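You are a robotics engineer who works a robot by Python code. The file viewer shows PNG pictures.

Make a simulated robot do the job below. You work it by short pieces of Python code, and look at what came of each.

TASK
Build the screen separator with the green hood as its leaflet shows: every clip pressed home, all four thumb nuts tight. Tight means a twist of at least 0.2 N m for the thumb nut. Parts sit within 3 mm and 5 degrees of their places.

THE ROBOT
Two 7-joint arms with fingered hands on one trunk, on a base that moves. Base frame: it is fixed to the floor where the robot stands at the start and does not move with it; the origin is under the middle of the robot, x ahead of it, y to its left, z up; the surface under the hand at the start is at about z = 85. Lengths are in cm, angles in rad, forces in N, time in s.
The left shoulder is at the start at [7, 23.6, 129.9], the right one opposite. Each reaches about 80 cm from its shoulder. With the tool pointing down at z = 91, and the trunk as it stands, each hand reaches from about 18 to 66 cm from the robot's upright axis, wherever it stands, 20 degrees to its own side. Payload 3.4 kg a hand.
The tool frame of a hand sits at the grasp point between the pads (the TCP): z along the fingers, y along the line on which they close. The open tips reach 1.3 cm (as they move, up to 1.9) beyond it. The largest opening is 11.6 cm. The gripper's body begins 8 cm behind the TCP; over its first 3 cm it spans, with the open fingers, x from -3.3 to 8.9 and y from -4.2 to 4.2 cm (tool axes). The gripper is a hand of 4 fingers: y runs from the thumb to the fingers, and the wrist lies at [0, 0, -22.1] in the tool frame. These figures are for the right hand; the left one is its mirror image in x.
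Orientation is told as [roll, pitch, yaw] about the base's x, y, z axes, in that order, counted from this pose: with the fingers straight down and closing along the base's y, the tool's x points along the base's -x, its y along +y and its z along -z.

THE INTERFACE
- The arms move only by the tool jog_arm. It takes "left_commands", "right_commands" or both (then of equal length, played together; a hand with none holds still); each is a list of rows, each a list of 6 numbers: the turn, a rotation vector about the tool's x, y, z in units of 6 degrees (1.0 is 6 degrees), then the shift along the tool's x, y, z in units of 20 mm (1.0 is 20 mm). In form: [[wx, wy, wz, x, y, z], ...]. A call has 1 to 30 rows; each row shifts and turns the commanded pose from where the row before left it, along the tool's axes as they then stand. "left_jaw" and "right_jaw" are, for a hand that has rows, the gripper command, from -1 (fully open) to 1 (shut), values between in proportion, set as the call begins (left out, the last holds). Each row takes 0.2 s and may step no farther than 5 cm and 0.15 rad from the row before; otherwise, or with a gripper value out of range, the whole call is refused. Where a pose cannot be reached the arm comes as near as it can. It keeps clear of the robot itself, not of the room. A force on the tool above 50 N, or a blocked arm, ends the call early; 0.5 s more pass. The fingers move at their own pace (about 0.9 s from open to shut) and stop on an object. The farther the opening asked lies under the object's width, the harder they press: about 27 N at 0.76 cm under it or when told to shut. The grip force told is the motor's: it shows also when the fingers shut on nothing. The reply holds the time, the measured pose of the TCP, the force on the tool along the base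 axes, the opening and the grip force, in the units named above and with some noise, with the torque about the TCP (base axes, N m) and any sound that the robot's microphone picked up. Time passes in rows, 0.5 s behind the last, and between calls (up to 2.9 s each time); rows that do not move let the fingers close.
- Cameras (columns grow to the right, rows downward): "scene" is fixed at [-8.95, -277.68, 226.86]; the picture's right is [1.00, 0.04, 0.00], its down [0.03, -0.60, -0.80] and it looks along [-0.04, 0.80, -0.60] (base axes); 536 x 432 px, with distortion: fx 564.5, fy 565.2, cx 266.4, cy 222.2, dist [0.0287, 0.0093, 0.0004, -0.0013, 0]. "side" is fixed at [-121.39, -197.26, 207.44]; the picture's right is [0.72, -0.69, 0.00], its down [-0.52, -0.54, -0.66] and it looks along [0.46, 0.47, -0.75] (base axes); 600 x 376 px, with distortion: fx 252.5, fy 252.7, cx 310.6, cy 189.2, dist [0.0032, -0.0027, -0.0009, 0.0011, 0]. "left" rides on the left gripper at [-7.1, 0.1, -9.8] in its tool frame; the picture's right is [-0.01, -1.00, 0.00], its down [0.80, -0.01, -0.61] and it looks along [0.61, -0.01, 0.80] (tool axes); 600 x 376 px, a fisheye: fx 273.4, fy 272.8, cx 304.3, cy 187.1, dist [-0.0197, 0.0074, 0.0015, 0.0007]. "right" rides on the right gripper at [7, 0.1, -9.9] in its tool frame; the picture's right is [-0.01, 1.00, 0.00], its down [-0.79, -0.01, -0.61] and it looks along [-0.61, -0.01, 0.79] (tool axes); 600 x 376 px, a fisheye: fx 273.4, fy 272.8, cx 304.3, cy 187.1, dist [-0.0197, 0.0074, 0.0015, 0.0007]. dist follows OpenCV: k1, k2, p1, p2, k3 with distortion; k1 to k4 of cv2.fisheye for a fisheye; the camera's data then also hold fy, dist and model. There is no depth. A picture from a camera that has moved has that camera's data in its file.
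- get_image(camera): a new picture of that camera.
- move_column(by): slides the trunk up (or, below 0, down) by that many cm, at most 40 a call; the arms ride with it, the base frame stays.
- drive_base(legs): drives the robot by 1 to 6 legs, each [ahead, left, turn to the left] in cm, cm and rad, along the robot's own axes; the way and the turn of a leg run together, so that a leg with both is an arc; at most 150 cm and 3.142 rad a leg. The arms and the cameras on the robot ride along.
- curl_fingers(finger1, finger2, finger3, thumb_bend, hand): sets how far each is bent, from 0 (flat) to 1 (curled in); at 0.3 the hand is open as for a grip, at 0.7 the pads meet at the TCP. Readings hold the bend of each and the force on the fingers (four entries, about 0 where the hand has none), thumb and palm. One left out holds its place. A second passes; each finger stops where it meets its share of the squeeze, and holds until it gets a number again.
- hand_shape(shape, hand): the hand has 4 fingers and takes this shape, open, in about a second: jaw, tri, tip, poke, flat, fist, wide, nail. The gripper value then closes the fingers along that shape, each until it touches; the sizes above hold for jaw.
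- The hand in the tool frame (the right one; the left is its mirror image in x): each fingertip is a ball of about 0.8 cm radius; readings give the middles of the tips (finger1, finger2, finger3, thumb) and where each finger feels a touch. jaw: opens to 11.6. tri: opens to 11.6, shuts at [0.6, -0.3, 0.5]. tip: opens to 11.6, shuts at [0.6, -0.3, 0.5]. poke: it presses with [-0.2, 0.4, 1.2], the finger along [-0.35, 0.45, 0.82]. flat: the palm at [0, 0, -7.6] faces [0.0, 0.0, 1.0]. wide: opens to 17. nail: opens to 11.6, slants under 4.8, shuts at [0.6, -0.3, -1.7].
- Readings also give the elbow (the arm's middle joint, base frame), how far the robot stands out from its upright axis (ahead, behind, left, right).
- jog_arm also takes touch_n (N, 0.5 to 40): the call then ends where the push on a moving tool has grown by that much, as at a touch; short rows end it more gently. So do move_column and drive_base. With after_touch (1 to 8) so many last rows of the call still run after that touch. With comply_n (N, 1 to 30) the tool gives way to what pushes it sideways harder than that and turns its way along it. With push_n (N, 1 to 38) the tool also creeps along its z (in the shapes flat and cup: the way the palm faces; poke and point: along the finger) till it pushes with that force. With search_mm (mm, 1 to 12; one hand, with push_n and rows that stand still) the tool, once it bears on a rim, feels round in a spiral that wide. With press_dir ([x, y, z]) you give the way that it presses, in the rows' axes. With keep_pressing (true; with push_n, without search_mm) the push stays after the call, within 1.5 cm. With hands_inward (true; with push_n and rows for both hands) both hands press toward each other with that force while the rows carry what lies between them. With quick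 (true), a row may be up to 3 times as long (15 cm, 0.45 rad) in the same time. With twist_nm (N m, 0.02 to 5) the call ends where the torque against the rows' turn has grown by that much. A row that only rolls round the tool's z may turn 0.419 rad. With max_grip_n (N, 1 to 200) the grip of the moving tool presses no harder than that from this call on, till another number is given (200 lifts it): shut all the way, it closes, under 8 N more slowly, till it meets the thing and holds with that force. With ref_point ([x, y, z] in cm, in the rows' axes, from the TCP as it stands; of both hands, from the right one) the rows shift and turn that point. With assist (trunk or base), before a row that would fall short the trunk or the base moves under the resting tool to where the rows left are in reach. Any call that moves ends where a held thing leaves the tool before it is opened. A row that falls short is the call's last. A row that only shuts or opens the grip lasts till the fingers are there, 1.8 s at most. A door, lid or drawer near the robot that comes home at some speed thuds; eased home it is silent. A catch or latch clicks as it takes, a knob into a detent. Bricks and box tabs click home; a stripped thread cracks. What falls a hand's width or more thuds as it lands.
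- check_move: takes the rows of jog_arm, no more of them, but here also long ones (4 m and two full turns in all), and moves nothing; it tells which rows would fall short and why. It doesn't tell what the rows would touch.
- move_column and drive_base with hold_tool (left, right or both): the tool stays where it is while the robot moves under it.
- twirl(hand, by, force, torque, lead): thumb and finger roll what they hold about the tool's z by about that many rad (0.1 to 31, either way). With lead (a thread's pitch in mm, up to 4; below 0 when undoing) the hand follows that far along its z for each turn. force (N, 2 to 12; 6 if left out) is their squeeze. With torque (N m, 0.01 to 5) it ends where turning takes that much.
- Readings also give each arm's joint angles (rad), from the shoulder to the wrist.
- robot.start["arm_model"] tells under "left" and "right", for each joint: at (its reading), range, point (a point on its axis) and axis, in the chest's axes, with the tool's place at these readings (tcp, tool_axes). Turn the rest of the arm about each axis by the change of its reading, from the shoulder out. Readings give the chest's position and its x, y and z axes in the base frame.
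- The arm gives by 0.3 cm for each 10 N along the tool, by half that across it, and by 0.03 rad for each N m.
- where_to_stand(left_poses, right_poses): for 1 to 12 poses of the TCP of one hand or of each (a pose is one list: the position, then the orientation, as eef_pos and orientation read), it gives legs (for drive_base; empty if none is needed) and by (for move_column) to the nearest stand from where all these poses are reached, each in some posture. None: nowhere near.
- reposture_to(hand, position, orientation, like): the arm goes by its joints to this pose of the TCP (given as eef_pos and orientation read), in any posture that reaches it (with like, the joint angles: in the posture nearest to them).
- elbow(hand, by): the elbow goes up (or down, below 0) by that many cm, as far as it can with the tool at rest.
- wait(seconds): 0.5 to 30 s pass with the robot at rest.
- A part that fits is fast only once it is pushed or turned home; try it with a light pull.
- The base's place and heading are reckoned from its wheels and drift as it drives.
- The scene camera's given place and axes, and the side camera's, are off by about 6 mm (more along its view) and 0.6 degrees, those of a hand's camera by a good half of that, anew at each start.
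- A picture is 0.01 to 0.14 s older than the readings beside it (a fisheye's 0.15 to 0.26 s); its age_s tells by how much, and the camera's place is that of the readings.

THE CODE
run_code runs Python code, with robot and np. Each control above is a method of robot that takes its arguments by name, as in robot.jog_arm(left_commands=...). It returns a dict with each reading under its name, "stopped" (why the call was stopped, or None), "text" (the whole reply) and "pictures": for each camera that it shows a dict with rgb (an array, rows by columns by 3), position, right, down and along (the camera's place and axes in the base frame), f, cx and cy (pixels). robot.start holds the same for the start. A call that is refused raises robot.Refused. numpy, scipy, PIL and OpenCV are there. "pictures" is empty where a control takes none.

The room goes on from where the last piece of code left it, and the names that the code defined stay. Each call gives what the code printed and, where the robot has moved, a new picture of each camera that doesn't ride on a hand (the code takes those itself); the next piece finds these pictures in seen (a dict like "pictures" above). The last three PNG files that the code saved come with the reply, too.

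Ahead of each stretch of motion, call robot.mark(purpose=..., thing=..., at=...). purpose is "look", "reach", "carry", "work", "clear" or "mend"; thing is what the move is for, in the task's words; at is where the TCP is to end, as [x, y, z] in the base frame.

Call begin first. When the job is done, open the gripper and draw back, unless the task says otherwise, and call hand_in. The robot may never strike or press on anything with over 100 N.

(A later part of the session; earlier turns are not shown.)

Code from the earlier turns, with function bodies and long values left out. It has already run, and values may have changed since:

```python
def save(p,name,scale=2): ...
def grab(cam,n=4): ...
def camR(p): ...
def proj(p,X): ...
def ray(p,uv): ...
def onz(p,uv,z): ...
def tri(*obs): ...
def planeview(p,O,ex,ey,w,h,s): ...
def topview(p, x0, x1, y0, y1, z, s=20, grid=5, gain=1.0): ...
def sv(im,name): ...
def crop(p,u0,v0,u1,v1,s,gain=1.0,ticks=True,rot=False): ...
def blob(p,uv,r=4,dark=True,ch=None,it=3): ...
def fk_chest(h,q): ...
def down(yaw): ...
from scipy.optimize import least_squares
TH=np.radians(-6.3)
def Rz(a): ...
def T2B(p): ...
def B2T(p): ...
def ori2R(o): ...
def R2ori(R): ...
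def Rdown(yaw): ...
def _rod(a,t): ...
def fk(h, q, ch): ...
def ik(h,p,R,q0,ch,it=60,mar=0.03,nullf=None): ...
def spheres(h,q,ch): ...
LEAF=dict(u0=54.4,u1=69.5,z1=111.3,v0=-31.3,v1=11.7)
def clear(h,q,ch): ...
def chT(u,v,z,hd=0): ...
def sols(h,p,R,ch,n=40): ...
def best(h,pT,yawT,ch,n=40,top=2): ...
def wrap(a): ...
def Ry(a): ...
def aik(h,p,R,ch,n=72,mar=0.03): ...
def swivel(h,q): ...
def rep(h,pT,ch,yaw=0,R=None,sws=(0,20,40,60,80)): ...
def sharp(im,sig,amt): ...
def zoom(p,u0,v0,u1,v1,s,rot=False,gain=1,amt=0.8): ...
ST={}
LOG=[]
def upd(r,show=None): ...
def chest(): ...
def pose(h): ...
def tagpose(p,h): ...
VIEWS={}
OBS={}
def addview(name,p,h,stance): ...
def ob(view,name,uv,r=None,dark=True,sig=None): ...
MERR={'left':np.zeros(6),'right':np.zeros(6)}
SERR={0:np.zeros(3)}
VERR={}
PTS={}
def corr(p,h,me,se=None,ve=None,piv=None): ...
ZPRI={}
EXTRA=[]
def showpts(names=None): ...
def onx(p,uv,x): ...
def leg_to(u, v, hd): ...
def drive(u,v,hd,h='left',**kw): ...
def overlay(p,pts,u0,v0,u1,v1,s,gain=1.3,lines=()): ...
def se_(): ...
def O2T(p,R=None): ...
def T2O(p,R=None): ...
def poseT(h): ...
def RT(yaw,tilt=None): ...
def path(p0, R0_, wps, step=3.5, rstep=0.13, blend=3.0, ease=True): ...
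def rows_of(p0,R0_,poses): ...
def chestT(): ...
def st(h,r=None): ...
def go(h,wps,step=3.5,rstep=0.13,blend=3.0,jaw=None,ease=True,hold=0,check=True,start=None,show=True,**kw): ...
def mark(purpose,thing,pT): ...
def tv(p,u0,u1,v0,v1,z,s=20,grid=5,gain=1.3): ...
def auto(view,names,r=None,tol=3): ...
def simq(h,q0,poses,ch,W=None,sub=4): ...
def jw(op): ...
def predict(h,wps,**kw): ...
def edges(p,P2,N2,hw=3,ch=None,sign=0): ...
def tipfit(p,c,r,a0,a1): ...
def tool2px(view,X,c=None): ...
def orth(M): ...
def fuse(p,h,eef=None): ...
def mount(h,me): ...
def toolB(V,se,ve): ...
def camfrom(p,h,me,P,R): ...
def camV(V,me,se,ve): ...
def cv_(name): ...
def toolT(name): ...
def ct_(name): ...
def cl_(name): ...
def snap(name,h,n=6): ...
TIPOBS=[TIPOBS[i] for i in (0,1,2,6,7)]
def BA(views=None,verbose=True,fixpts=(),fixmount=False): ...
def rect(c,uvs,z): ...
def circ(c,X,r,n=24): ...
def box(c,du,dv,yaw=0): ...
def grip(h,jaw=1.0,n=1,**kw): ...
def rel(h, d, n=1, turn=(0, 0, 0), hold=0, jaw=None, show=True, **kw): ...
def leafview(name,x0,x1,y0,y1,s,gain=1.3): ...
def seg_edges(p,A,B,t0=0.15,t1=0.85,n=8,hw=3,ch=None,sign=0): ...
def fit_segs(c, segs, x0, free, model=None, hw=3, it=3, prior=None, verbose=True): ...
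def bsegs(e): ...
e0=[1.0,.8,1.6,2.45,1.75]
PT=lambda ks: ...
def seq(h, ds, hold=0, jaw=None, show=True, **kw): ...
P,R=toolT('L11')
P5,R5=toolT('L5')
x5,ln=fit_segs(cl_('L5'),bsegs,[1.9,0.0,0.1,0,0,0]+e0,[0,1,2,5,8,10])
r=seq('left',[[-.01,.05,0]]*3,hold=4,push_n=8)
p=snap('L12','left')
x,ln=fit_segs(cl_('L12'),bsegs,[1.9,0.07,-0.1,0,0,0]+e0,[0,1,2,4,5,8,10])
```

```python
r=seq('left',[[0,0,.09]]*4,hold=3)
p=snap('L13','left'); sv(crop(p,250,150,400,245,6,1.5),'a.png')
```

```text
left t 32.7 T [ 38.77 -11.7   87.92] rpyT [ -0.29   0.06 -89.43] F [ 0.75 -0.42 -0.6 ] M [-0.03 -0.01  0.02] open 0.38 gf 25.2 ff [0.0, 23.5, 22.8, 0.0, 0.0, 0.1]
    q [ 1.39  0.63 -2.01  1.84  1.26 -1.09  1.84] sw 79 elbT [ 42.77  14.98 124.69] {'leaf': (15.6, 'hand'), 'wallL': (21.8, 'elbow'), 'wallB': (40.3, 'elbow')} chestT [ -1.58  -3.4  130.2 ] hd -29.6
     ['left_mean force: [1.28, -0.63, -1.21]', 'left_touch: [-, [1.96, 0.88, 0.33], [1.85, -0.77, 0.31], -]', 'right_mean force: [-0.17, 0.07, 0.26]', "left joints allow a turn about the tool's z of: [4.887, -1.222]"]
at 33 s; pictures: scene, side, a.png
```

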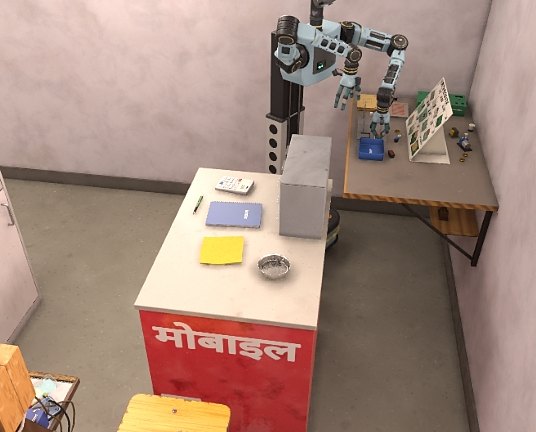

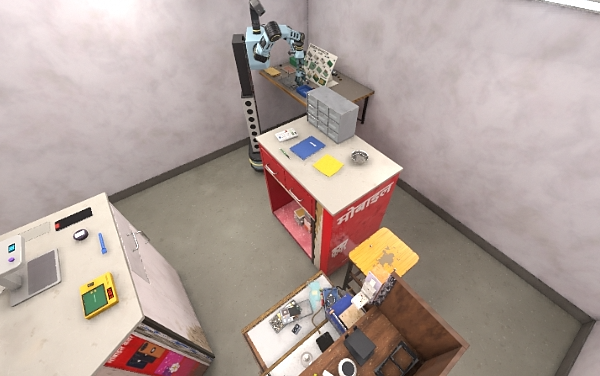

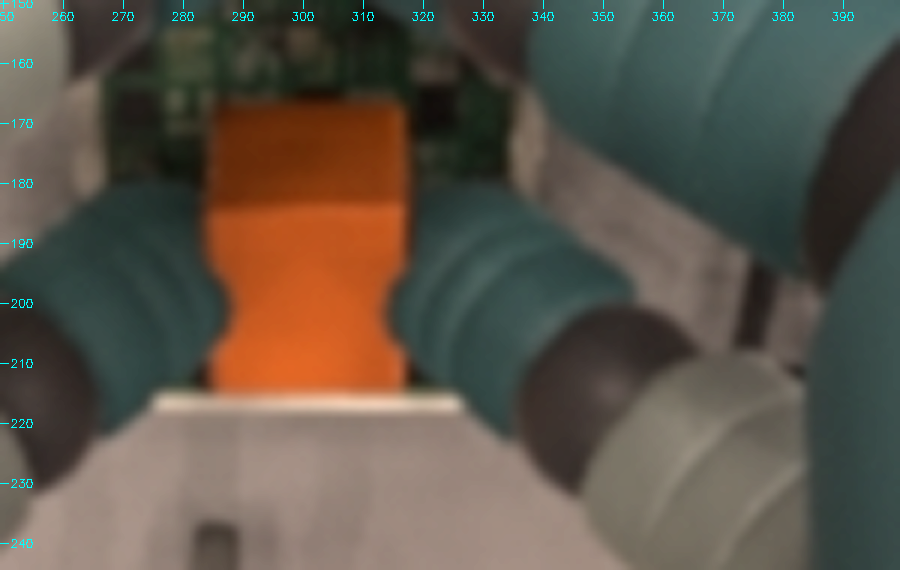

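```python
r=seq('left',[[0,0,.1]],hold=3)
```

```text
left t 33.6 T [ 38.82 -11.68  88.01] rpyT [ -0.29  -0.06 -89.43] F [ 0.67 -1.54 -2.7 ] M [-0.04  0.01 -0.01] open 0.35 gf 24.9 ff [0.0, 22.5, 21.7, 0.0, 0.0, 0.0]
    q [ 1.39  0.63 -2.01  1.84  1.26 -1.09  1.84] sw 79 elbT [ 42.82  14.83 124.79] {'leaf': (15.6, 'hand'), 'wallL': (21.8, 'elbow'), 'wallB': (40.2, 'elbow')} chestT [ -1.54  -3.42 130.2 ] hd -29.6
     ['left_mean force: [0.75, -0.79, -3.97]', 'left_touch: [-, [1.85, 0.81, 0.44], [1.91, -0.84, 0.41], -]', 'right_mean force: [-0.1, 0.05, -0.06]', "left joints allow a turn about the tool's z of: [4.887, -1.222]"]
at 34 s; pictures: scene, side
```

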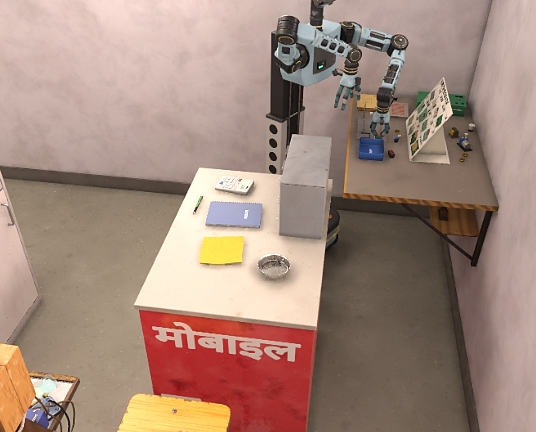

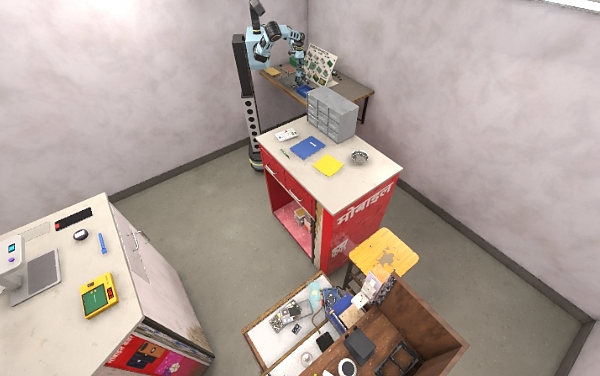

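```python
mark('clear','circuit board',[39.5,-11.8,100])
p0,Rr=poseT('left')
rows=[[0]*6]+rows_of(p0,Rr,path(p0,Rr,[(p0+[0,0,5],Rr),([40,-12,100],RT(-88))]))
r=upd(robot.jog_arm(left_commands=rows,left_jaw=jw(5.2)),'left')
p=snap('L14','left'); sv(overlay(ct_('L14'),PT(PTS),230,50,450,200,6,1.3),'a.png')
def plan_q(h,pT,R,ch,sw,like,n=72):
    ss=aik(h,T2B(pT),Rz(TH)@R,ch,n=n); ss=[(abs(s-sw)*0.05+np.abs(q-np.array(like)).sum()*0.3,s,q) for s,q in ss]; ss.sort(key=lambda a:a[0]); return ss[0][2],ss[0][1]
def carry_pose(pT,R,stA,stB):
    # pose (table) before a drive from stA that lands at pT,R after arriving at stB
    a=np.radians(stA[2]-stB[2]); return Rz(a)@(np.array(pT,float)-[stB[0],stB[1],0])+[stA[0],stA[1],0],Rz(a)@R
def baseT():
    x,y,h=ST['robot x, y, heading']; p=O2T([x,y,0]); return (p[0],p[1],np.degrees(h+se_()[2]-TH))
BACKL=(19.5,-6,-35)
pp,RR=carry_pose([77.8,-2.5,117],RT(-72),baseT(),BACKL); print(pp,np.degrees(R2ori(RR)))
q,sw=plan_q('left',pp,RR,chestT(),65,ST['left_joint angles']); print(q,sw)
def jpath(h,q):
    q0=np.array(ST[h+'_joint angles']); cl=[clear(h,q0+(q-q0)*s,chestT()) for s in np.linspace(0,1,9)]
    print({k:min(c[k] for c in cl) for k in cl[0]}); print([B2T(fk(h,q0+(q-q0)*s,chestT())[0]).round(1).tolist() for s in np.linspace(0,1,5)])
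jpath('left',q)
```

```text
left t 36.8 T [ 39.86 -12.    99.91] rpyT [ -0.17  -0.34 -88.17] F [ 0.64 -0.33  0.1 ] M [-0.02 -0.01 -0.01] open 5.2 gf 0.1 ff [0.1, 0.0, 0.1, 0.0, 0.1, 0.0]
    q [ 1.62  0.74 -1.88  2.01  1.49 -1.3   1.81] sw 80 elbT [ 43.3   17.52 130.28] {'leaf': (20.6, 'hand'), 'wallL': (19.1, 'elbow'), 'wallB': (39.9, 'elbow')} chestT [ -1.5   -3.33 129.84] hd -29.6
     ["left joints allow a turn about the tool's z of: [4.712, -1.222]"]
[ 55.55   5.77 117.  ] [  0.     0.   -66.61]
[ 2.56  1.07 -2.53  1.75  1.97 -1.48  1.37] 69.99999999999997
{'leaf': (14.9, 'cam'), 'wallL': (7.2, 'elbow'), 'wallB': (27.6, 'cam')}
[[39.8, -12.0, 100.1], [46.3, -7.3, 103.7], [51.1, -2.5, 108.2], [54.1, 2.0, 112.8], [55.6, 5.9, 117.1]]
at 37 s; pictures: scene, side, a.png
```

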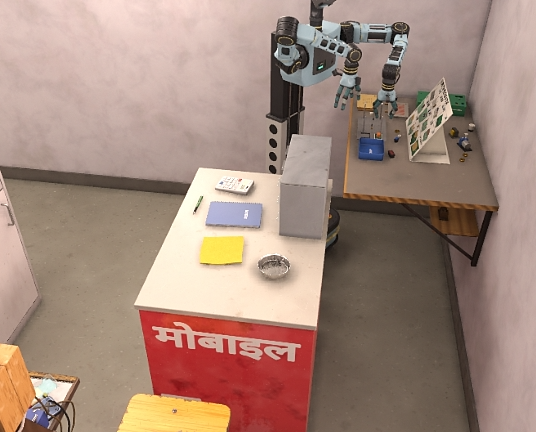

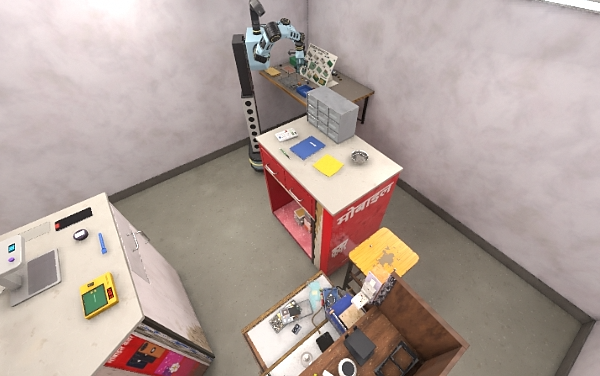

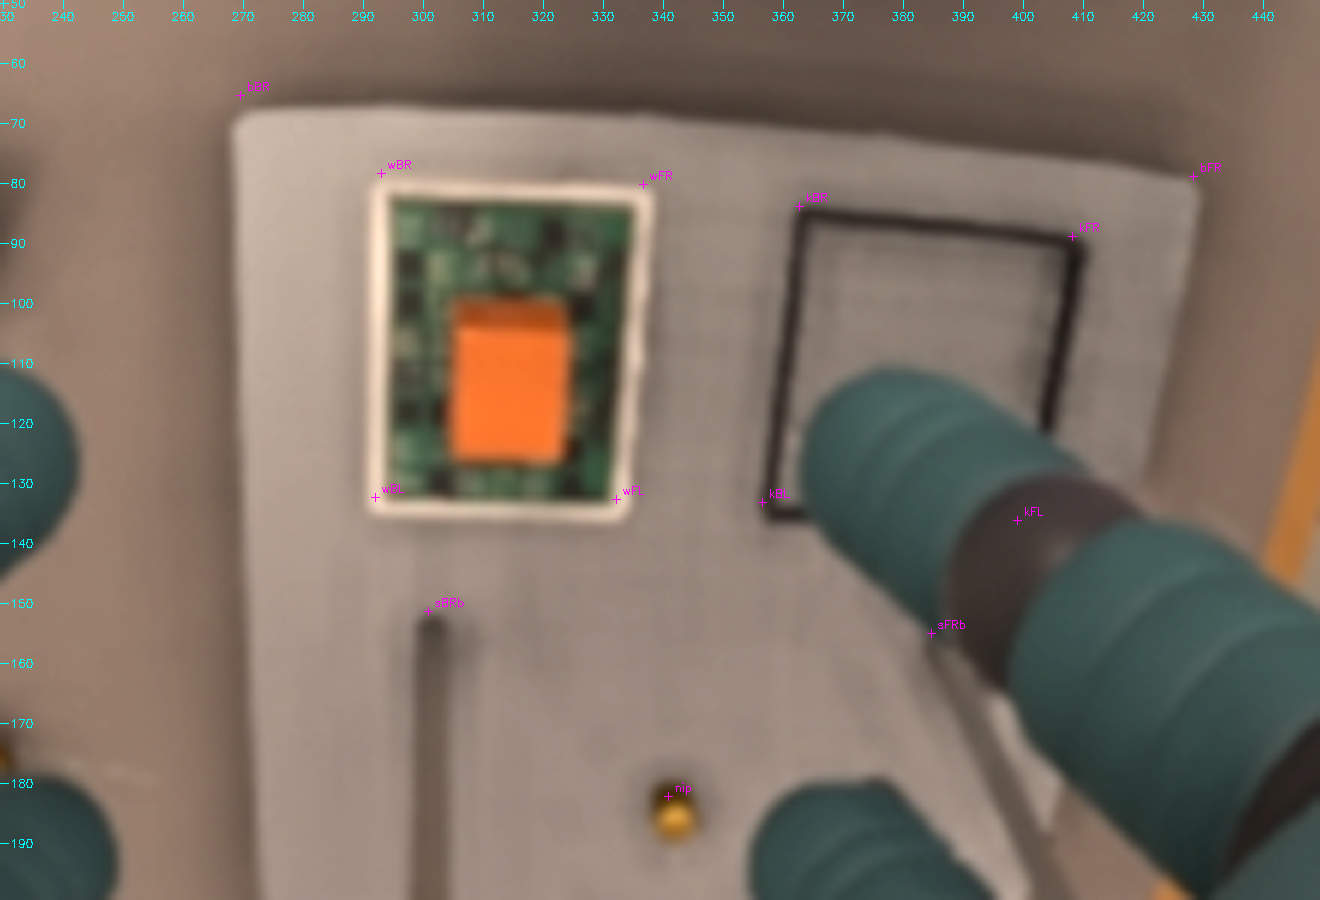

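```python
for k,uv in dict(wBR=(292.8,80.7),wFR=(337,82.5),wBL=(292,134.5),wFL=(333,134.8),kBR=(363.3,85.2),kFR=(409,90.3),kBL=(357.6,135.3),sBRb=(301.6,153.8),nip=(341.6,184.5),bBR=(268.3,68),bFR=(429.6,80)).items(): ob('L14',k,uv)
c=cv_('L14')
for k,r_ in [('spB',2.5),('heat2',2.5),('peg1',6),('heat4',2.5),('spA',3)]:
    uv=proj(c,PTS[k]); print(k,uv,blob(VIEWS['L14']['p'],uv+[0,1],r_)-uv)
print([ (a['robot x, y, heading'],a['chest position'],a['chest axes'][0]) for a in LOG[-8:]])
sv(overlay(ct_('L14'),PT(PTS),170,200,450,315,5,1.3),'a.png')
```

```text
spB [326.91 279.22] [1.63 2.15]
heat2 [261.34 274.62] [1.55 2.55]
peg1 [324.86 246.89] [1.44 2.24]
heat4 [206.72 269.66] [1.43 2.79]
spA [203.66 133.8 ] [ 3.65 -1.58]
[([-2.37, -2.95, -0.626], [-1.78, -3.09, 130.41], [0.8118, -0.5839, -0.0024]), ([-2.37, -2.95, -0.626], [-1.78, -3.14, 129.67], [0.8118, -0.5839, -0.0024]), ([-2.37, -2.95, -0.626], [-1.83, -3.09, 130.27], [0.8118, -0.5839, -0.0022]), ([-2.36, -2.95, -0.626], [-1.85, -3.08, 130.28], [0.8118, -0.5839, -0.0008]), ([-2.37, -2.95, -0.626], [-1.81, -3.22, 130.18], [0.8118, -0.5839, -0.0016]), ([-2.37, -2.95, -0.626], [-1.82, -3.23, 130.2], [0.8118, -0.5839, -0.0027]), ([-2.37, -2.95, -0.626], [-1.78, -3.25, 130.2], [0.8118, -0.5839, -0.003]), ([-2.37, -2.95, -0.626], [-1.73, -3.17, 129.84], [0.8118, -0.5839, -0.0024])]
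at 37 s; pictures: a.png
```

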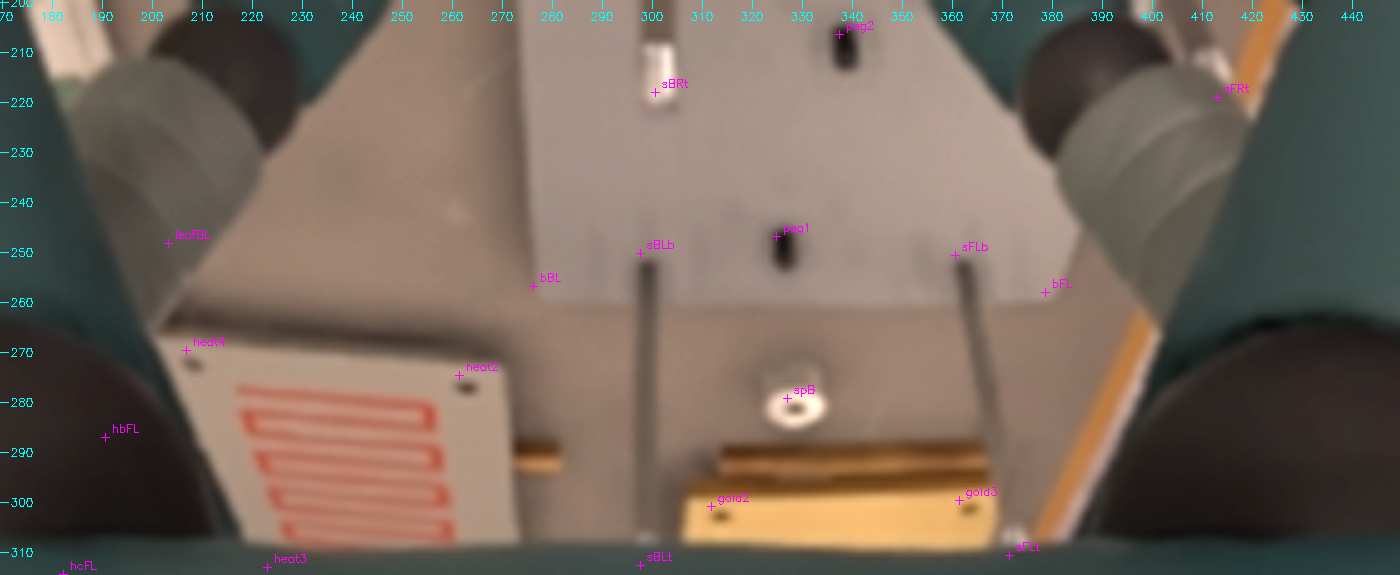

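```python
import inspect
for k,r_ in [('spB',2.5),('heat2',2.5),('peg1',6),('heat4',2.5),('gold2',2.5),('gold3',2.5)]: ob('L14',k,proj(cv_('L14'),PTS[k])+[1.5,2.3],r_)
VSIG=np.array([.08,.08,.08,.003,.003,.003])
def BA(views=None,verbose=True,fixpts=(),fixmount=False,nfev=12):
    views=views or list(VIEWS); cnt={}
    for v in views:
        for k in OBS[v]: cnt[k]=cnt.get(k,0)+1
    fixpts=[k for k in fixpts if k in PTS]
    names=[k for k in cnt if (cnt[k]>=2 or k in ZPRI) and k not in fixpts]
    for k in names:
        if k not in PTS:
            o=[(cv_(v),OBS[v][k][0]) for v in views if k in OBS[v]]
            PTS[k]=onz(*o[0],ZPRI[k][0]) if k in ZPRI else tri(*o)[0]
    views=[v for v in views if any(k in names or k in fixpts for k in OBS[v])]
    sts=sorted({VIEWS[v]['stance'] for v in views}-{0}); M0={h:MERR[h].copy() for h in MERR}; S0={s:SERR[s].copy() for s in sts}
    nm=0 if fixmount else 12
    x0=np.r_[np.r_[MERR['left'],MERR['right']][:nm],np.ravel([SERR.get(s,np.zeros(3)) for s in sts]),np.ravel([VERR.get(v,np.zeros(6)) for v in views]),np.ravel([PTS[k] for k in names])]
    n1=nm+3*len(sts); n2=n1+6*len(views)
    def unpack(x):
        me=M0 if fixmount else {'left':x[:6],'right':x[6:12]}; se={0:np.zeros(3)}; se.update({s:x[nm+3*i:nm+3+3*i] for i,s in enumerate(sts)})
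        ve={v:x[n1+6*i:n1+6*i+6] for i,v in enumerate(views)}; P={k:x[n2+3*i:n2+3*i+3] for i,k in enumerate(names)}
        for k in fixpts: P[k]=PTS[k]
        return me,se,ve,P
    ks={v:[k for k in OBS[v] if k in names or k in fixpts] for v in views}
    U={v:np.array([OBS[v][k][0] for k in ks[v]]) for v in views}; SG={v:np.array([OBS[v][k][1] for k in ks[v]])[:,None] for v in views}
    def res(x,det=False):
        me,se,ve,P=unpack(x); out=[]; D={}
        for h in ([] if fixmount else me):
            out.append(me[h]/np.array([.3,.3,.35,.006,.006,.006]))
            tb=[t for t in TIPOBS if t[0]==h]
            if tb:
                e=proj(camfrom(VIEWS['L0']['p'],h,me[h],np.zeros(3),np.eye(3)),np.array([t[1] for t in tb]))-np.array([t[2] for t in tb]); out.append(e.ravel()/1.0); D['tips'+h]=e
        for s in sts: out.append((se[s]-S0[s])/np.array([1.0,1.0,.015]))
        for v in views:
            V=VIEWS[v]; out.append(ve[v]/VSIG)
            e=proj(camV(V,me[V['h']],se[V['stance']],ve[v]),np.array([P[k] for k in ks[v]]))-U[v]
            D[v]=e; out.append((e/SG[v]).ravel())
        for k in ZPRI:
            if k in names: out.append([(P[k][2]-ZPRI[k][0])/ZPRI[k][1]])
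        for f in EXTRA:
            try: out.append(np.ravel(f(P,me)))
            except KeyError: pass
        return D if det else np.concatenate(out)
    s=least_squares(res,x0,loss='soft_l1',f_scale=2.0,x_scale='jac',max_nfev=nfev)
    me,se,ve,P=unpack(s.x); MERR.update(me); SERR.update(se); VERR.update(ve); PTS.update(P)
    if verbose:
        D=res(s.x,True); cov=np.linalg.pinv(s.jac.T@s.jac); sd=np.sqrt(np.diag(cov))
        if not fixmount:
            for i,h in enumerate(me): print(h,np.round(me[h],4).tolist(),'sd',np.round(sd[6*i:6*i+6],4).tolist())
        print({k:np.round(se[k],4).tolist() for k in sts})
        for v in D:
            if v.startswith('tips'): print(v,np.round(D[v],1).tolist())
            else: print(v,'rms %.2f'%np.sqrt((D[v]**2).mean()),np.round(ve[v],3).tolist(),[(k,np.round(e,1).tolist()) for k,e in zip(ks[v],D[v]) if np.linalg.norm(e)>1.2])
def locate(*views,verbose=True):
    BA(list(views),verbose=verbose,fixpts=[k for v in views for k in OBS[v]],fixmount=True,nfev=30); P,R=toolT(views[-1]); print('tool',P,np.degrees(R2ori(R)))
BA(); showpts()
def repo(h,pT,R,q):
    p,Ro=T2O(pT,R); return upd(robot.reposture_to(hand=h,position=p.tolist(),orientation=R2ori(Ro).tolist(),like=[float(a) for a in q]),h)
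mark('reach','transformer',[78.1,-1.3,89])
repo('left',pp,RR,q)
drive(*BACKL)
p=snap('L15','left'); save(p,'a.png')
```

```text
left [0.072, 0.5491, -0.1033, -0.0007, -0.0, -0.0011] sd [0.0323, 0.0302, 0.0728, 0.0016, 0.0018, 0.002]
right [-0.0372, -0.39, 0.1743, -0.003, -0.0052, -0.0017] sd [0.1216, 0.1519, 0.1332, 0.0029, 0.003, 0.0028]
{1: [-0.2896, -0.2129, -0.0106], 2: [-0.0861, -0.0643, -0.0042]}
tipsleft [[-1.7, -0.2], [-0.4, 0.0], [-0.9, 2.7], [2.4, -0.7], [-1.3, 0.1], [1.0, -0.8], [1.5, 0.3]]
L0 rms 0.17 [0.037, 0.028, 0.026, 0.001, 0.001, 0.001] []
R0 rms 0.23 [-0.062, 0.032, -0.025, 0.001, -0.0, 0.001] []
L1 rms 0.28 [0.022, -0.063, -0.033, 0.003, -0.0, 0.001] []
L2 rms 0.16 [-0.018, -0.014, 0.033, -0.0, 0.001, 0.001] []
R2 rms 0.31 [0.012, -0.058, 0.003, 0.001, -0.0, -0.0] []
L3 rms 0.25 [-0.071, 0.141, -0.094, 0.001, -0.001, -0.001] []
L4 rms 0.13 [0.048, -0.031, 0.143, 0.001, 0.002, 0.0] []
L5 rms 0.13 [0.025, -0.007, -0.008, 0.0, 0.001, -0.002] []
L8 rms 0.17 [-0.007, 0.029, -0.002, -0.002, 0.001, 0.002] []
L9 rms 0.12 [-0.022, 0.021, 0.021, 0.0, -0.0, -0.0] []
L11 rms 0.20 [0.016, 0.009, 0.103, -0.0, 0.0, 0.002] []
L14 rms 0.19 [0.013, -0.063, -0.212, -0.004, -0.0, -0.004] []
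gold1 [36.71 39.16 86.59] | gold2 [36.95 23.77 86.58] | gold3 [28.17 23.64 86.6 ] | gold4 [27.9  39.04 86.6 ] | heat1 [45.48 31.84 86.26] | heat2 [45.16 16.44 86.26] | nutA [48.64 -1.24 85.91] | spA [49.64 -7.04 86.34] | spB [35.02 17.11 86.34] | spC [41.19 37.63 86.33] | heat3 [54.27 31.63 86.27] | heat4 [53.96 16.25 86.25] | peg1 [36.13  9.04 86.49] | bBL [42.75 12.2  85.89] | bFL [27.85 12.1  86.1 ] | sBLb [39.72 10.42 86.02] | sFLb [30.9  10.4  86.02] | sFLt [30.91 10.31 95.64] | leafBL [53.57 11.57 85.68] | peg2 [35.36  1.84 86.46] | wBL [40.73 -7.3  86.39] | wBR [ 40.75 -12.6   86.2 ] | wFR [ 36.86 -12.61  86.21] | wFL [36.82 -7.35 86.24] | kBL [34.4  -7.39 86.15] | kBR [ 34.44 -12.47  86.15] | kFR [ 30.   -12.52  86.23] | kFL [29.94 -7.43 86.22] | nip [35.36 -1.59 86.44] | sBLt [39.63 10.39 95.65] | sFRb [30.97 -5.02 86.02] | sFRt [30.97 -4.94 95.66] | sBRb [39.8  -4.98 86.01] | sBRt [39.76 -4.92 95.68] | bBR [ 42.86 -13.73  85.95] | leafBR [ 53.84 -30.26  85.67] | leafTR [ 69.11 -30.04 111.44] | bFR [ 27.97 -13.79  85.99] | hFR [77.06 26.85 91.01] | hBR [77.59 35.65 91.01] | hFL [61.77 27.73 91.03] | hcFL [59.8  24.77 90.93] | hcBR [86.64 38.03 91.04] | hbFL [59.77 25.06 84.71] | shaft [82.76 31.51 91.82] | spD [83.83  0.31 86.34] | pn1 [81.92 -9.67 89.57] | pn2 [ 80.27 -10.34  89.61] | footBL [72.81 11.72 85.42] | filt [78.57  5.96 88.4 ] | nut3 [75.3  19.51 85.8 ] | r1 [81.22 11.15 86.73] | r2 [79.57 11.15 86.7 ] | r3 [79.54 13.2  86.69] | r4 [81.22 13.2  86.71] | p1 [82.22  9.72 84.99] | p2 [78.61  9.66 85.07] | p3 [78.61 14.65 85.11] | p4 [82.17 14.7  85.08] | 
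left t 38.6 T [ 55.67   5.78 117.09] rpyT [  0.23   0.11 -66.53] F [ 0.67  0.27 -0.3 ] M [-0.02 -0.01  0.  ] open 5.2 gf 0.1 ff [0.0, 0.1, 0.0, 0.1, 0.0, 0.1]
    q [ 2.5   1.12 -2.44  1.76  1.92 -1.51  1.4 ] sw 74 elbT [ 36.39  29.72 139.74] {'leaf': (16.8, 'hand'), 'wallL': (6.9, 'elbow'), 'wallB': (27.8, 'cam')} chestT [ -1.52  -3.28 130.33] hd -29.8
leg [19.84  9.14 -0.09]
left t 41.2 T [ 78.15  -2.06 117.13] rpyT [  0.11  -0.11 -71.63] F [-0.2  -0.02  0.9 ] M [ 0.01 -0.03  0.  ] open 5.2 gf 0.0 ff [0.0, 0.0, 0.0, 0.1, 0.0, 0.0]
    q [ 2.5   1.12 -2.44  1.77  1.92 -1.51  1.4 ] sw 74 elbT [ 60.93  23.63 140.1 ] {'leaf': (13.5, 'hand'), 'wallL': (12.9, 'elbow'), 'wallB': (6.0, 'cam')} chestT [ 20.54  -6.06 130.34] hd -34.6
odo [19.66, -7.64, -0.71] stance 3
at 41 s; pictures: scene, side, a.png
```

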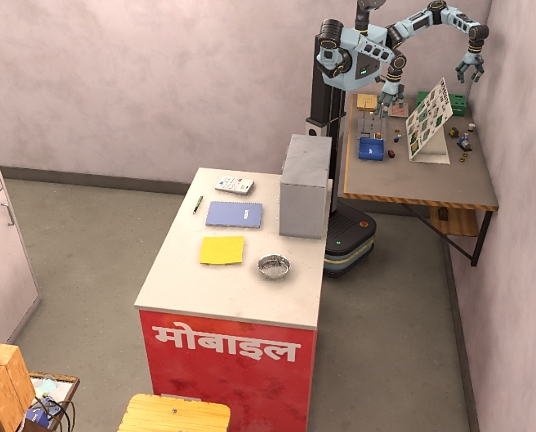

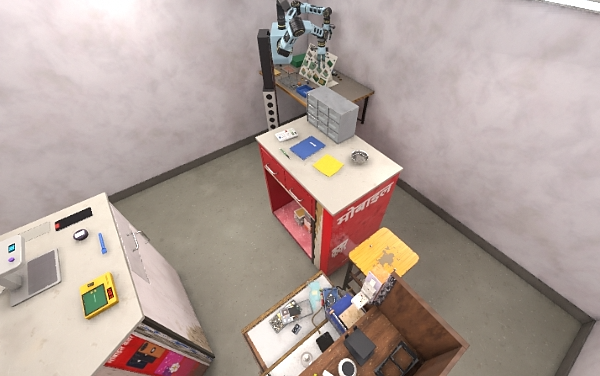

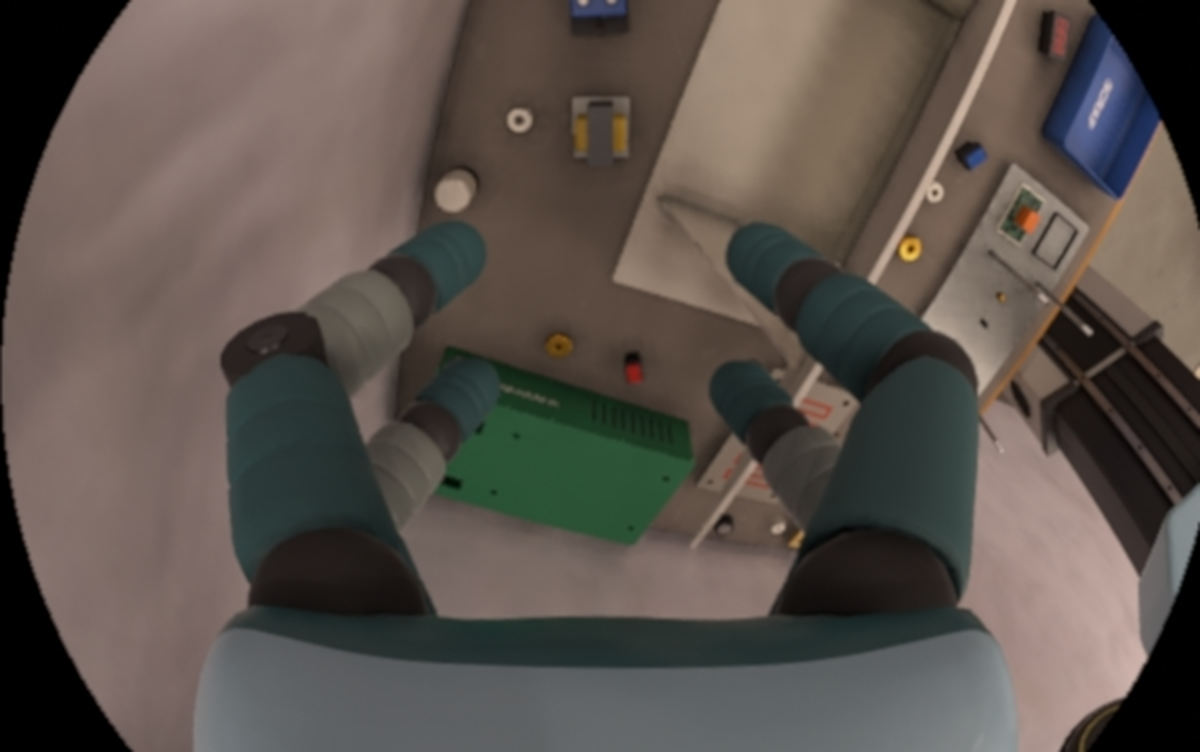

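```python
def auto(view,d,shift=(0,0),tol=3.0):
    c=cv_(view); p=VIEWS[view]['p']; out=[]
    for k,r_ in d.items():
        uv=proj(c,PTS[k])+shift
        try: u=blob(p,uv,r_,it=6)
        except Exception: continue
        if np.all(np.isfinite(u)) and np.linalg.norm(u-uv)<tol: OBS[view][k]=(u,0.25); out.append((k,np.round(u-uv+shift,1).tolist()))
        else: out.append((k,'lost'))
    print(out)
ob('L15','spD',(259.3,60),3); ob('L15','nutA',(454.7,124),2.2); ob('L15','hFL',(332.7,239.2),3); ob('L15','hBR',(246.4,246),3); ob('L15','hFR',(258,217.6),3); ob('L15','peg2',(491.8,161.7),4); ob('L15','heat2',(422.5,201.3),2.5)
locate('L15')
ob('L15','hBL',(315.3,264),3); ob('L15','nut3',(279.5,172.8),sig=.5)
wp=[([78.2,-1.6,99],RT(-72))]
predict('left',wp+[([78.2,-1.3,89],RT(-72))])
sv(tv(cv_('L15'),70,92,-14,12,85.3,s=36),'a.png')
```

```text
{3: [-0.5054, -0.0183, -0.011]}
L15 rms 0.16 [-0.003, 0.0, -0.092, -0.0, -0.002, -0.0] []
tool [ 77.66  -2.34 117.02] [  0.24  -0.15 -72.04]
pred q [ 1.8   0.96 -2.54  1.58  1.74 -0.8   1.41] sw 52 {'leaf': (3.4, 'fore'), 'wallL': (12.9, 'elbow'), 'wallB': (5.9, 'cam')}
at 41 s; pictures: a.png
```

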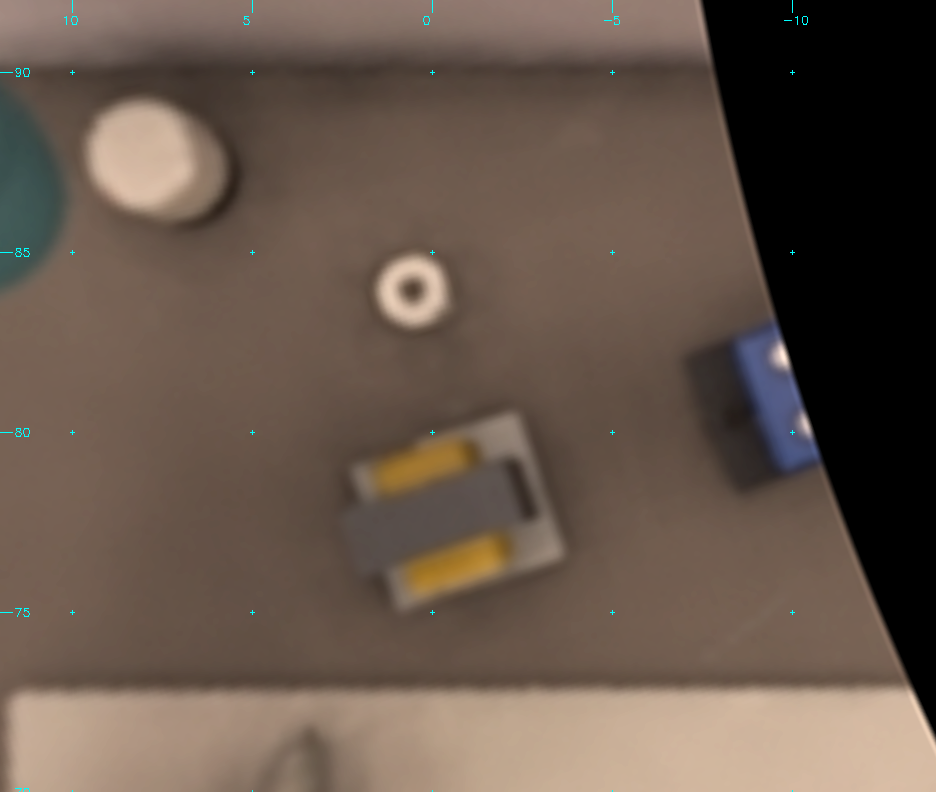

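```python
go('left',[([78.8,-1.5,109],RT(-72)),([78.4,-1.0,102],RT(-72)),([77.9,-0.9,96],RT(-72))],start=toolT('L15'),jaw=jw(4.2))
p=snap('L16','left'); sv(crop(p,230,50,380,220,7,1.6),'a.png'); sv(crop(VIEWS['L15']['p'],270,35,330,95,14,1.5),'b.png')
```

```text
left t 43.5 T [77.85 -1.   95.92] rpyT [ -0.11   0.06 -72.03] F [-0.14  0.39 -0.7 ] M [ 0.02 -0.01  0.02] open 4.17 gf 0.2 ff [0.1, 0.0, 0.0, 0.1, 0.0, 0.0]
    q [ 1.73  1.21 -2.15  1.73  1.56 -1.15  1.44] sw 72 elbT [ 63.12  22.68 130.93] {'leaf': (4.3, 'hand'), 'wallL': (13.7, 'elbow'), 'wallB': (6.1, 'cam')} chestT [ 20.19  -6.   130.51] hd -35.0
     ["left joints allow a turn about the tool's z of: [4.363, -1.571]"]
at 44 s; pictures: scene, side, a.png, b.png
```

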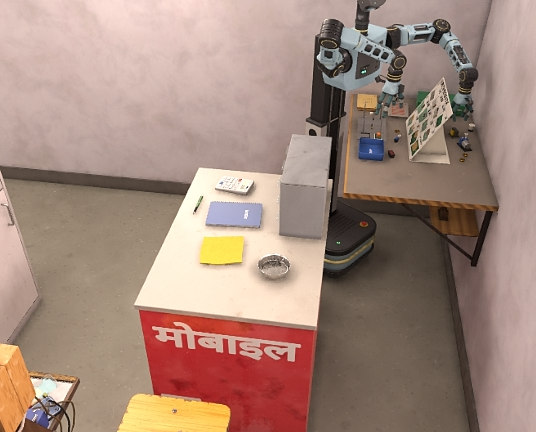

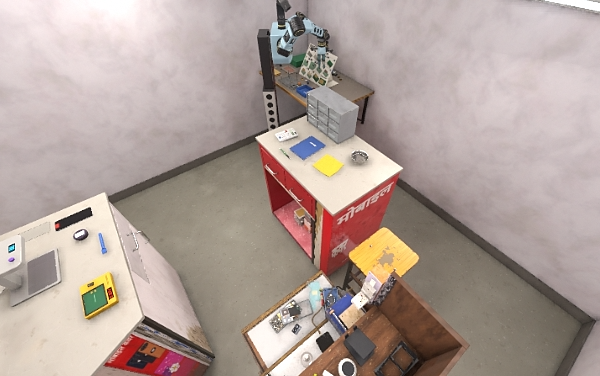

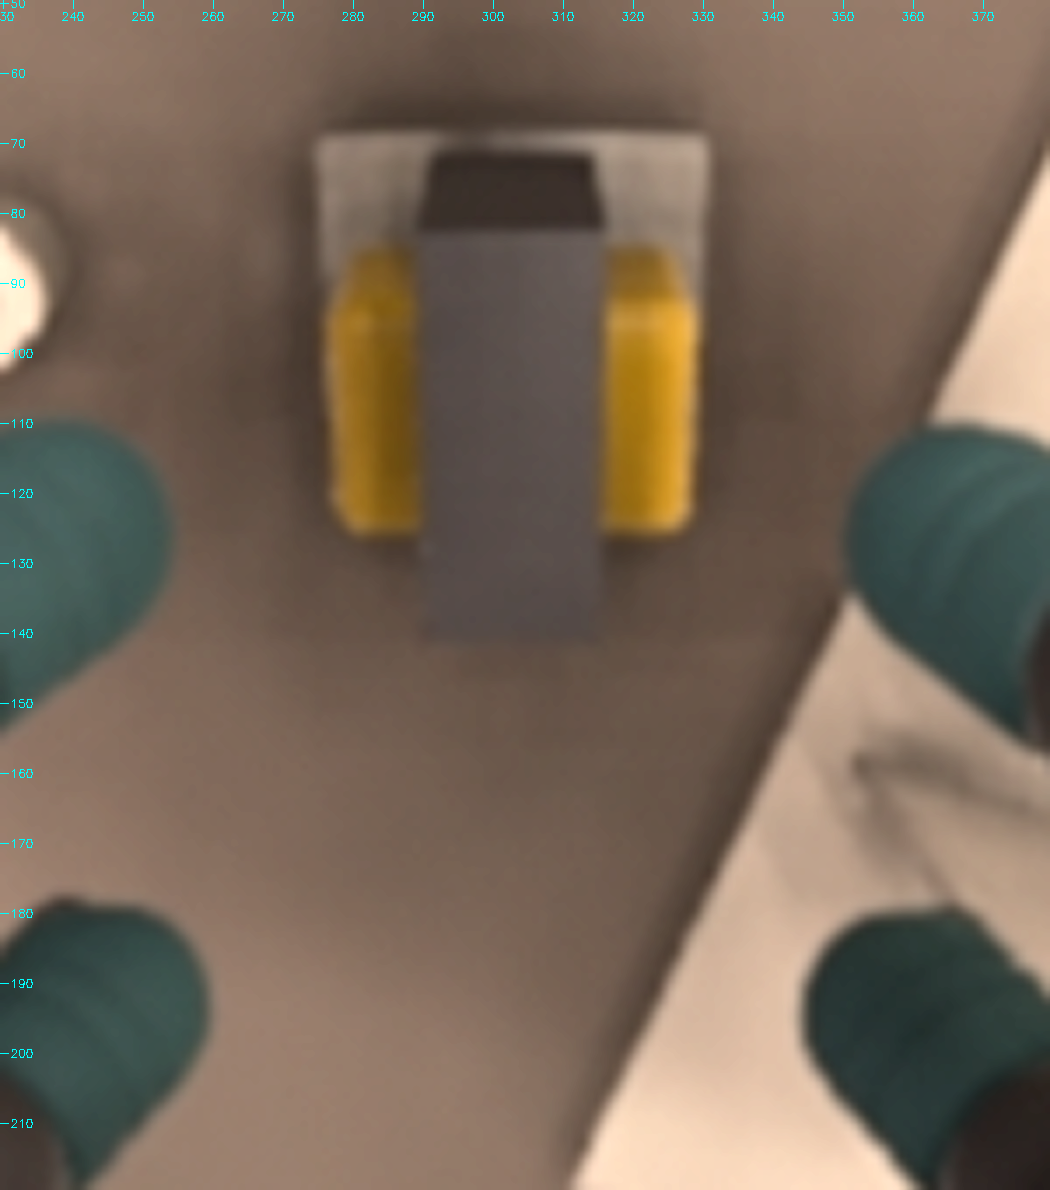

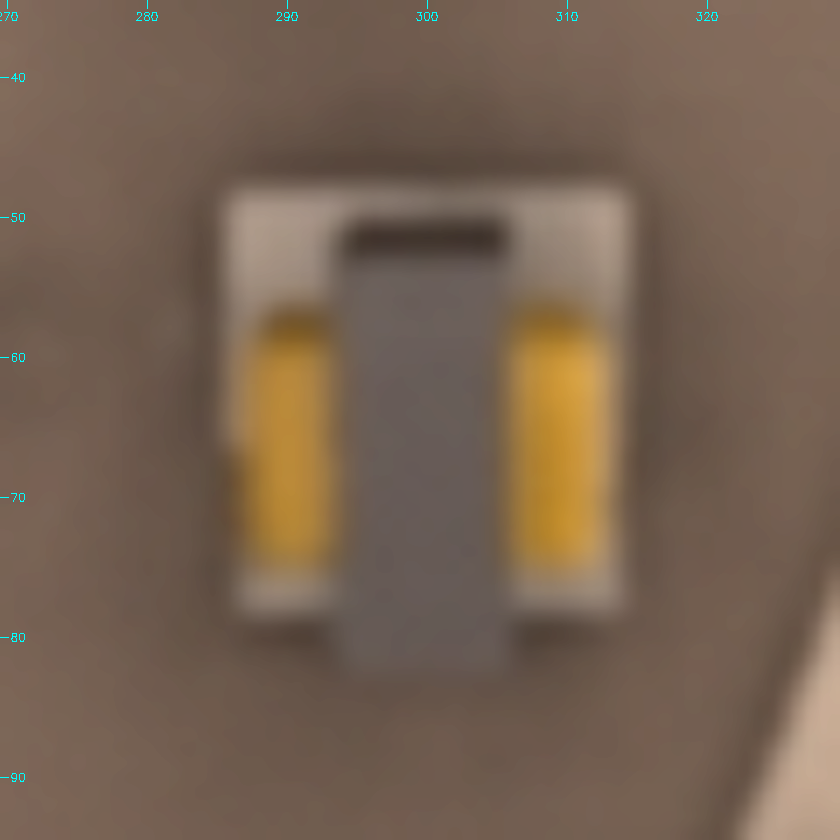

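```python
auto('L16',{'spD':6,'hFR':4,'hFL':3.5,'heat4':2.5,'nut3':3.5}); 
OBS['L16'].pop('nut3',None)
locate('L15','L16')
def fitpts(obs,model,x0,prior={},verbose=True):
    # obs: list of (camera, name, uv); model(x)-> dict name->xyz
    def res(x):
        M=model(x); return np.r_[np.concatenate([proj(c,M[k])-np.array(uv) for c,k,uv in obs]),[(x[i]-m)/s*.4 for i,(m,s) in prior.items()]]
    s=least_squares(res,np.array(x0,float),loss='soft_l1',f_scale=.7)
    sd=.4*np.sqrt(np.diag(np.linalg.pinv(s.jac.T@s.jac)))
    if verbose: print('x',np.round(s.x,3).tolist(),'\nsd',np.round(sd,3).tolist(),'\nres',np.round(s.fun,1).tolist())
    return s.x
def trafo(x):
    u,v,yaw,zf,A,B,a,b,H,cl,cw,ch=x; R=Rz(np.radians(yaw)); f=lambda l,w,z:np.array([u,v,0])+R@[w,l,0]+[0,0,z]
    return dict(f1=f(-A,B,zf),f2=f(-A,-B,zf),f3=f(A,-B,zf),f4=f(A,B,zf),c1=f(-a,b,H),c2=f(-a,-b,H),c3=f(a,-b,H),c4=f(a,b,H),b1=f(-a,b,zf),b2=f(-a,-b,zf),y1=f(-cl,cw,ch),y2=f(-cl,-cw,ch),y3=f(cl,-cw,ch),y4=f(cl,cw,ch))
c15,c16=ct_('L15'),ct_('L16')
obs=[(c16,k,uv) for k,uv in dict(f1=(274.6,68.6),f2=(331,68.4),c1=(289.4,82.4),c2=(316,82.3),c3=(315.4,141.3),c4=(290.2,141.3),b1=(291,71.2),b2=(314.3,71.2),y1=(276.3,93.5),y2=(329.3,93),y3=(328.2,125.8),y4=(277.2,126)).items()]
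obs+=[(c15,k,uv) for k,uv in dict(f1=(285.6,47.8),f2=(314.6,47.8),f3=(314,78.3),f4=(286.2,78.4),c1=(293.6,53),c2=(306.2,53),c3=(306,82.4),c4=(294,82.4),b1=(294,50),b2=(306,50),y1=(287,58.7),y2=(313.3,58.4),y3=(313,75.2),y4=(287,75.4)).items()]
xt=fitpts(obs,trafo,[77.8,-.75,18,85.4,2.4,2.1,2.1,.85,89,1.2,1.7,88],{3:(85.4,.15)})
```

```text
[('spD', [0.2, -1.5]), ('hFR', 'lost'), ('hFL', 'lost'), ('heat4', 'lost'), ('nut3', [0.4, -0.7])]
{3: [-0.5084, 0.0393, -0.0108]}
L15 rms 0.21 [-0.001, -0.041, -0.078, -0.001, -0.002, -0.0] []
L16 rms 0.02 [0.001, 0.041, 0.015, 0.001, -0.0, 0.0] []
tool [77.89 -0.89 95.95] [ -0.06   0.1  -72.03]
x [77.818, -0.685, 18.516, 85.438, 2.434, 2.136, 2.185, 0.876, 88.785, 1.251, 1.823, 88.148] 
sd [0.012, 0.029, 0.196, 0.113, 0.024, 0.021, 0.016, 0.012, 0.089, 0.015, 0.017, 0.093] 
res [0.0, -0.1, 0.2, -0.1, -0.2, 0.1, 0.4, 0.1, -0.1, -0.1, 0.5, -0.0, 0.3, -0.1, 0.2, -0.1, -0.3, -0.3, 0.4, 0.1, 0.1, 0.0, 0.4, -0.0, -0.1, 0.6, -0.3, 0.4, -0.1, 0.2, 0.0, 0.2, -0.5, 0.1, -0.4, 0.0, -0.2, -0.0, -0.5, 0.0, -0.0, -0.2, -0.2, -0.3, -0.4, 0.1, -0.7, 0.3, -0.6, 0.0, 0.0, -0.1, 0.1]
at 44 s; pictures: none, as the robot has not moved
```

```python
LEAF.update(u0=53.8,u1=69.2,z1=111.5,v0=-30.3,v1=11.8); WALLU=90.0
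print(rep('left',[77.8,-.69,88.95],chestT(),yaw=-71.5,sws=(40,50,60,70,80,90)))
predict('left',[([77.8,-.69,88.95],RT(-71.5))])
```

```text
{60: 3.1, 70: 2.4, 80: 1.5, 90: 0.3}
pred q [ 1.57  1.11 -2.19  1.61  1.55 -0.96  1.44] sw 65 {'leaf': (2.8, 'fore'), 'wallL': (14.1, 'elbow'), 'wallB': (6.5, 'cam')}
at 44 s; pictures: none, as the robot has not moved
```

```python
go('left',[([77.80,-.69,92.5],RT(-71.5)),([77.80,-.69,88.95],RT(-71.5))],start=toolT('L16'),step=2.0,blend=1.5,jaw=jw(4.0))
p=snap('L17','left'); M=trafo(xt)
sv(overlay(ct_('L17'),{},215,85,395,270,6,1.8,[[M[k] for k in ['c1','c2','c3','c4','c1']],[M[k] for k in ['f1','f2','f3','f4','f1']],[M[k] for k in ['y1','y2','y3','y4','y1']]]),'a.png'); print(ST['left_fingertips'])
```

```text
left t 45.1 T [77.78 -0.74 89.05] rpyT [ -0.17   0.11 -71.56] F [ 0.12 -0.19 -0.6 ] M [0.01 0.   0.  ] open 4.03 gf 0.2 ff [0.0, 0.0, 0.0, 0.0, 0.1, 0.0]
    q [ 1.55  1.11 -2.16  1.6   1.54 -0.96  1.44] sw 66 elbT [ 64.07  20.53 128.49] {'leaf': (2.8, 'fore'), 'wallL': (15.9, 'elbow'), 'wallB': (6.4, 'cam')} chestT [ 20.2   -5.94 130.51] hd -35.0
     ["left joints allow a turn about the tool's z of: [4.363, -1.571]"]
[[-1.88, 2.81, 0.5], [1.91, 2.74, 0.36], [1.86, -2.85, 0.43], [-1.87, -2.9, 0.55]]
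at 45 s; pictures: scene, side, a.png
```

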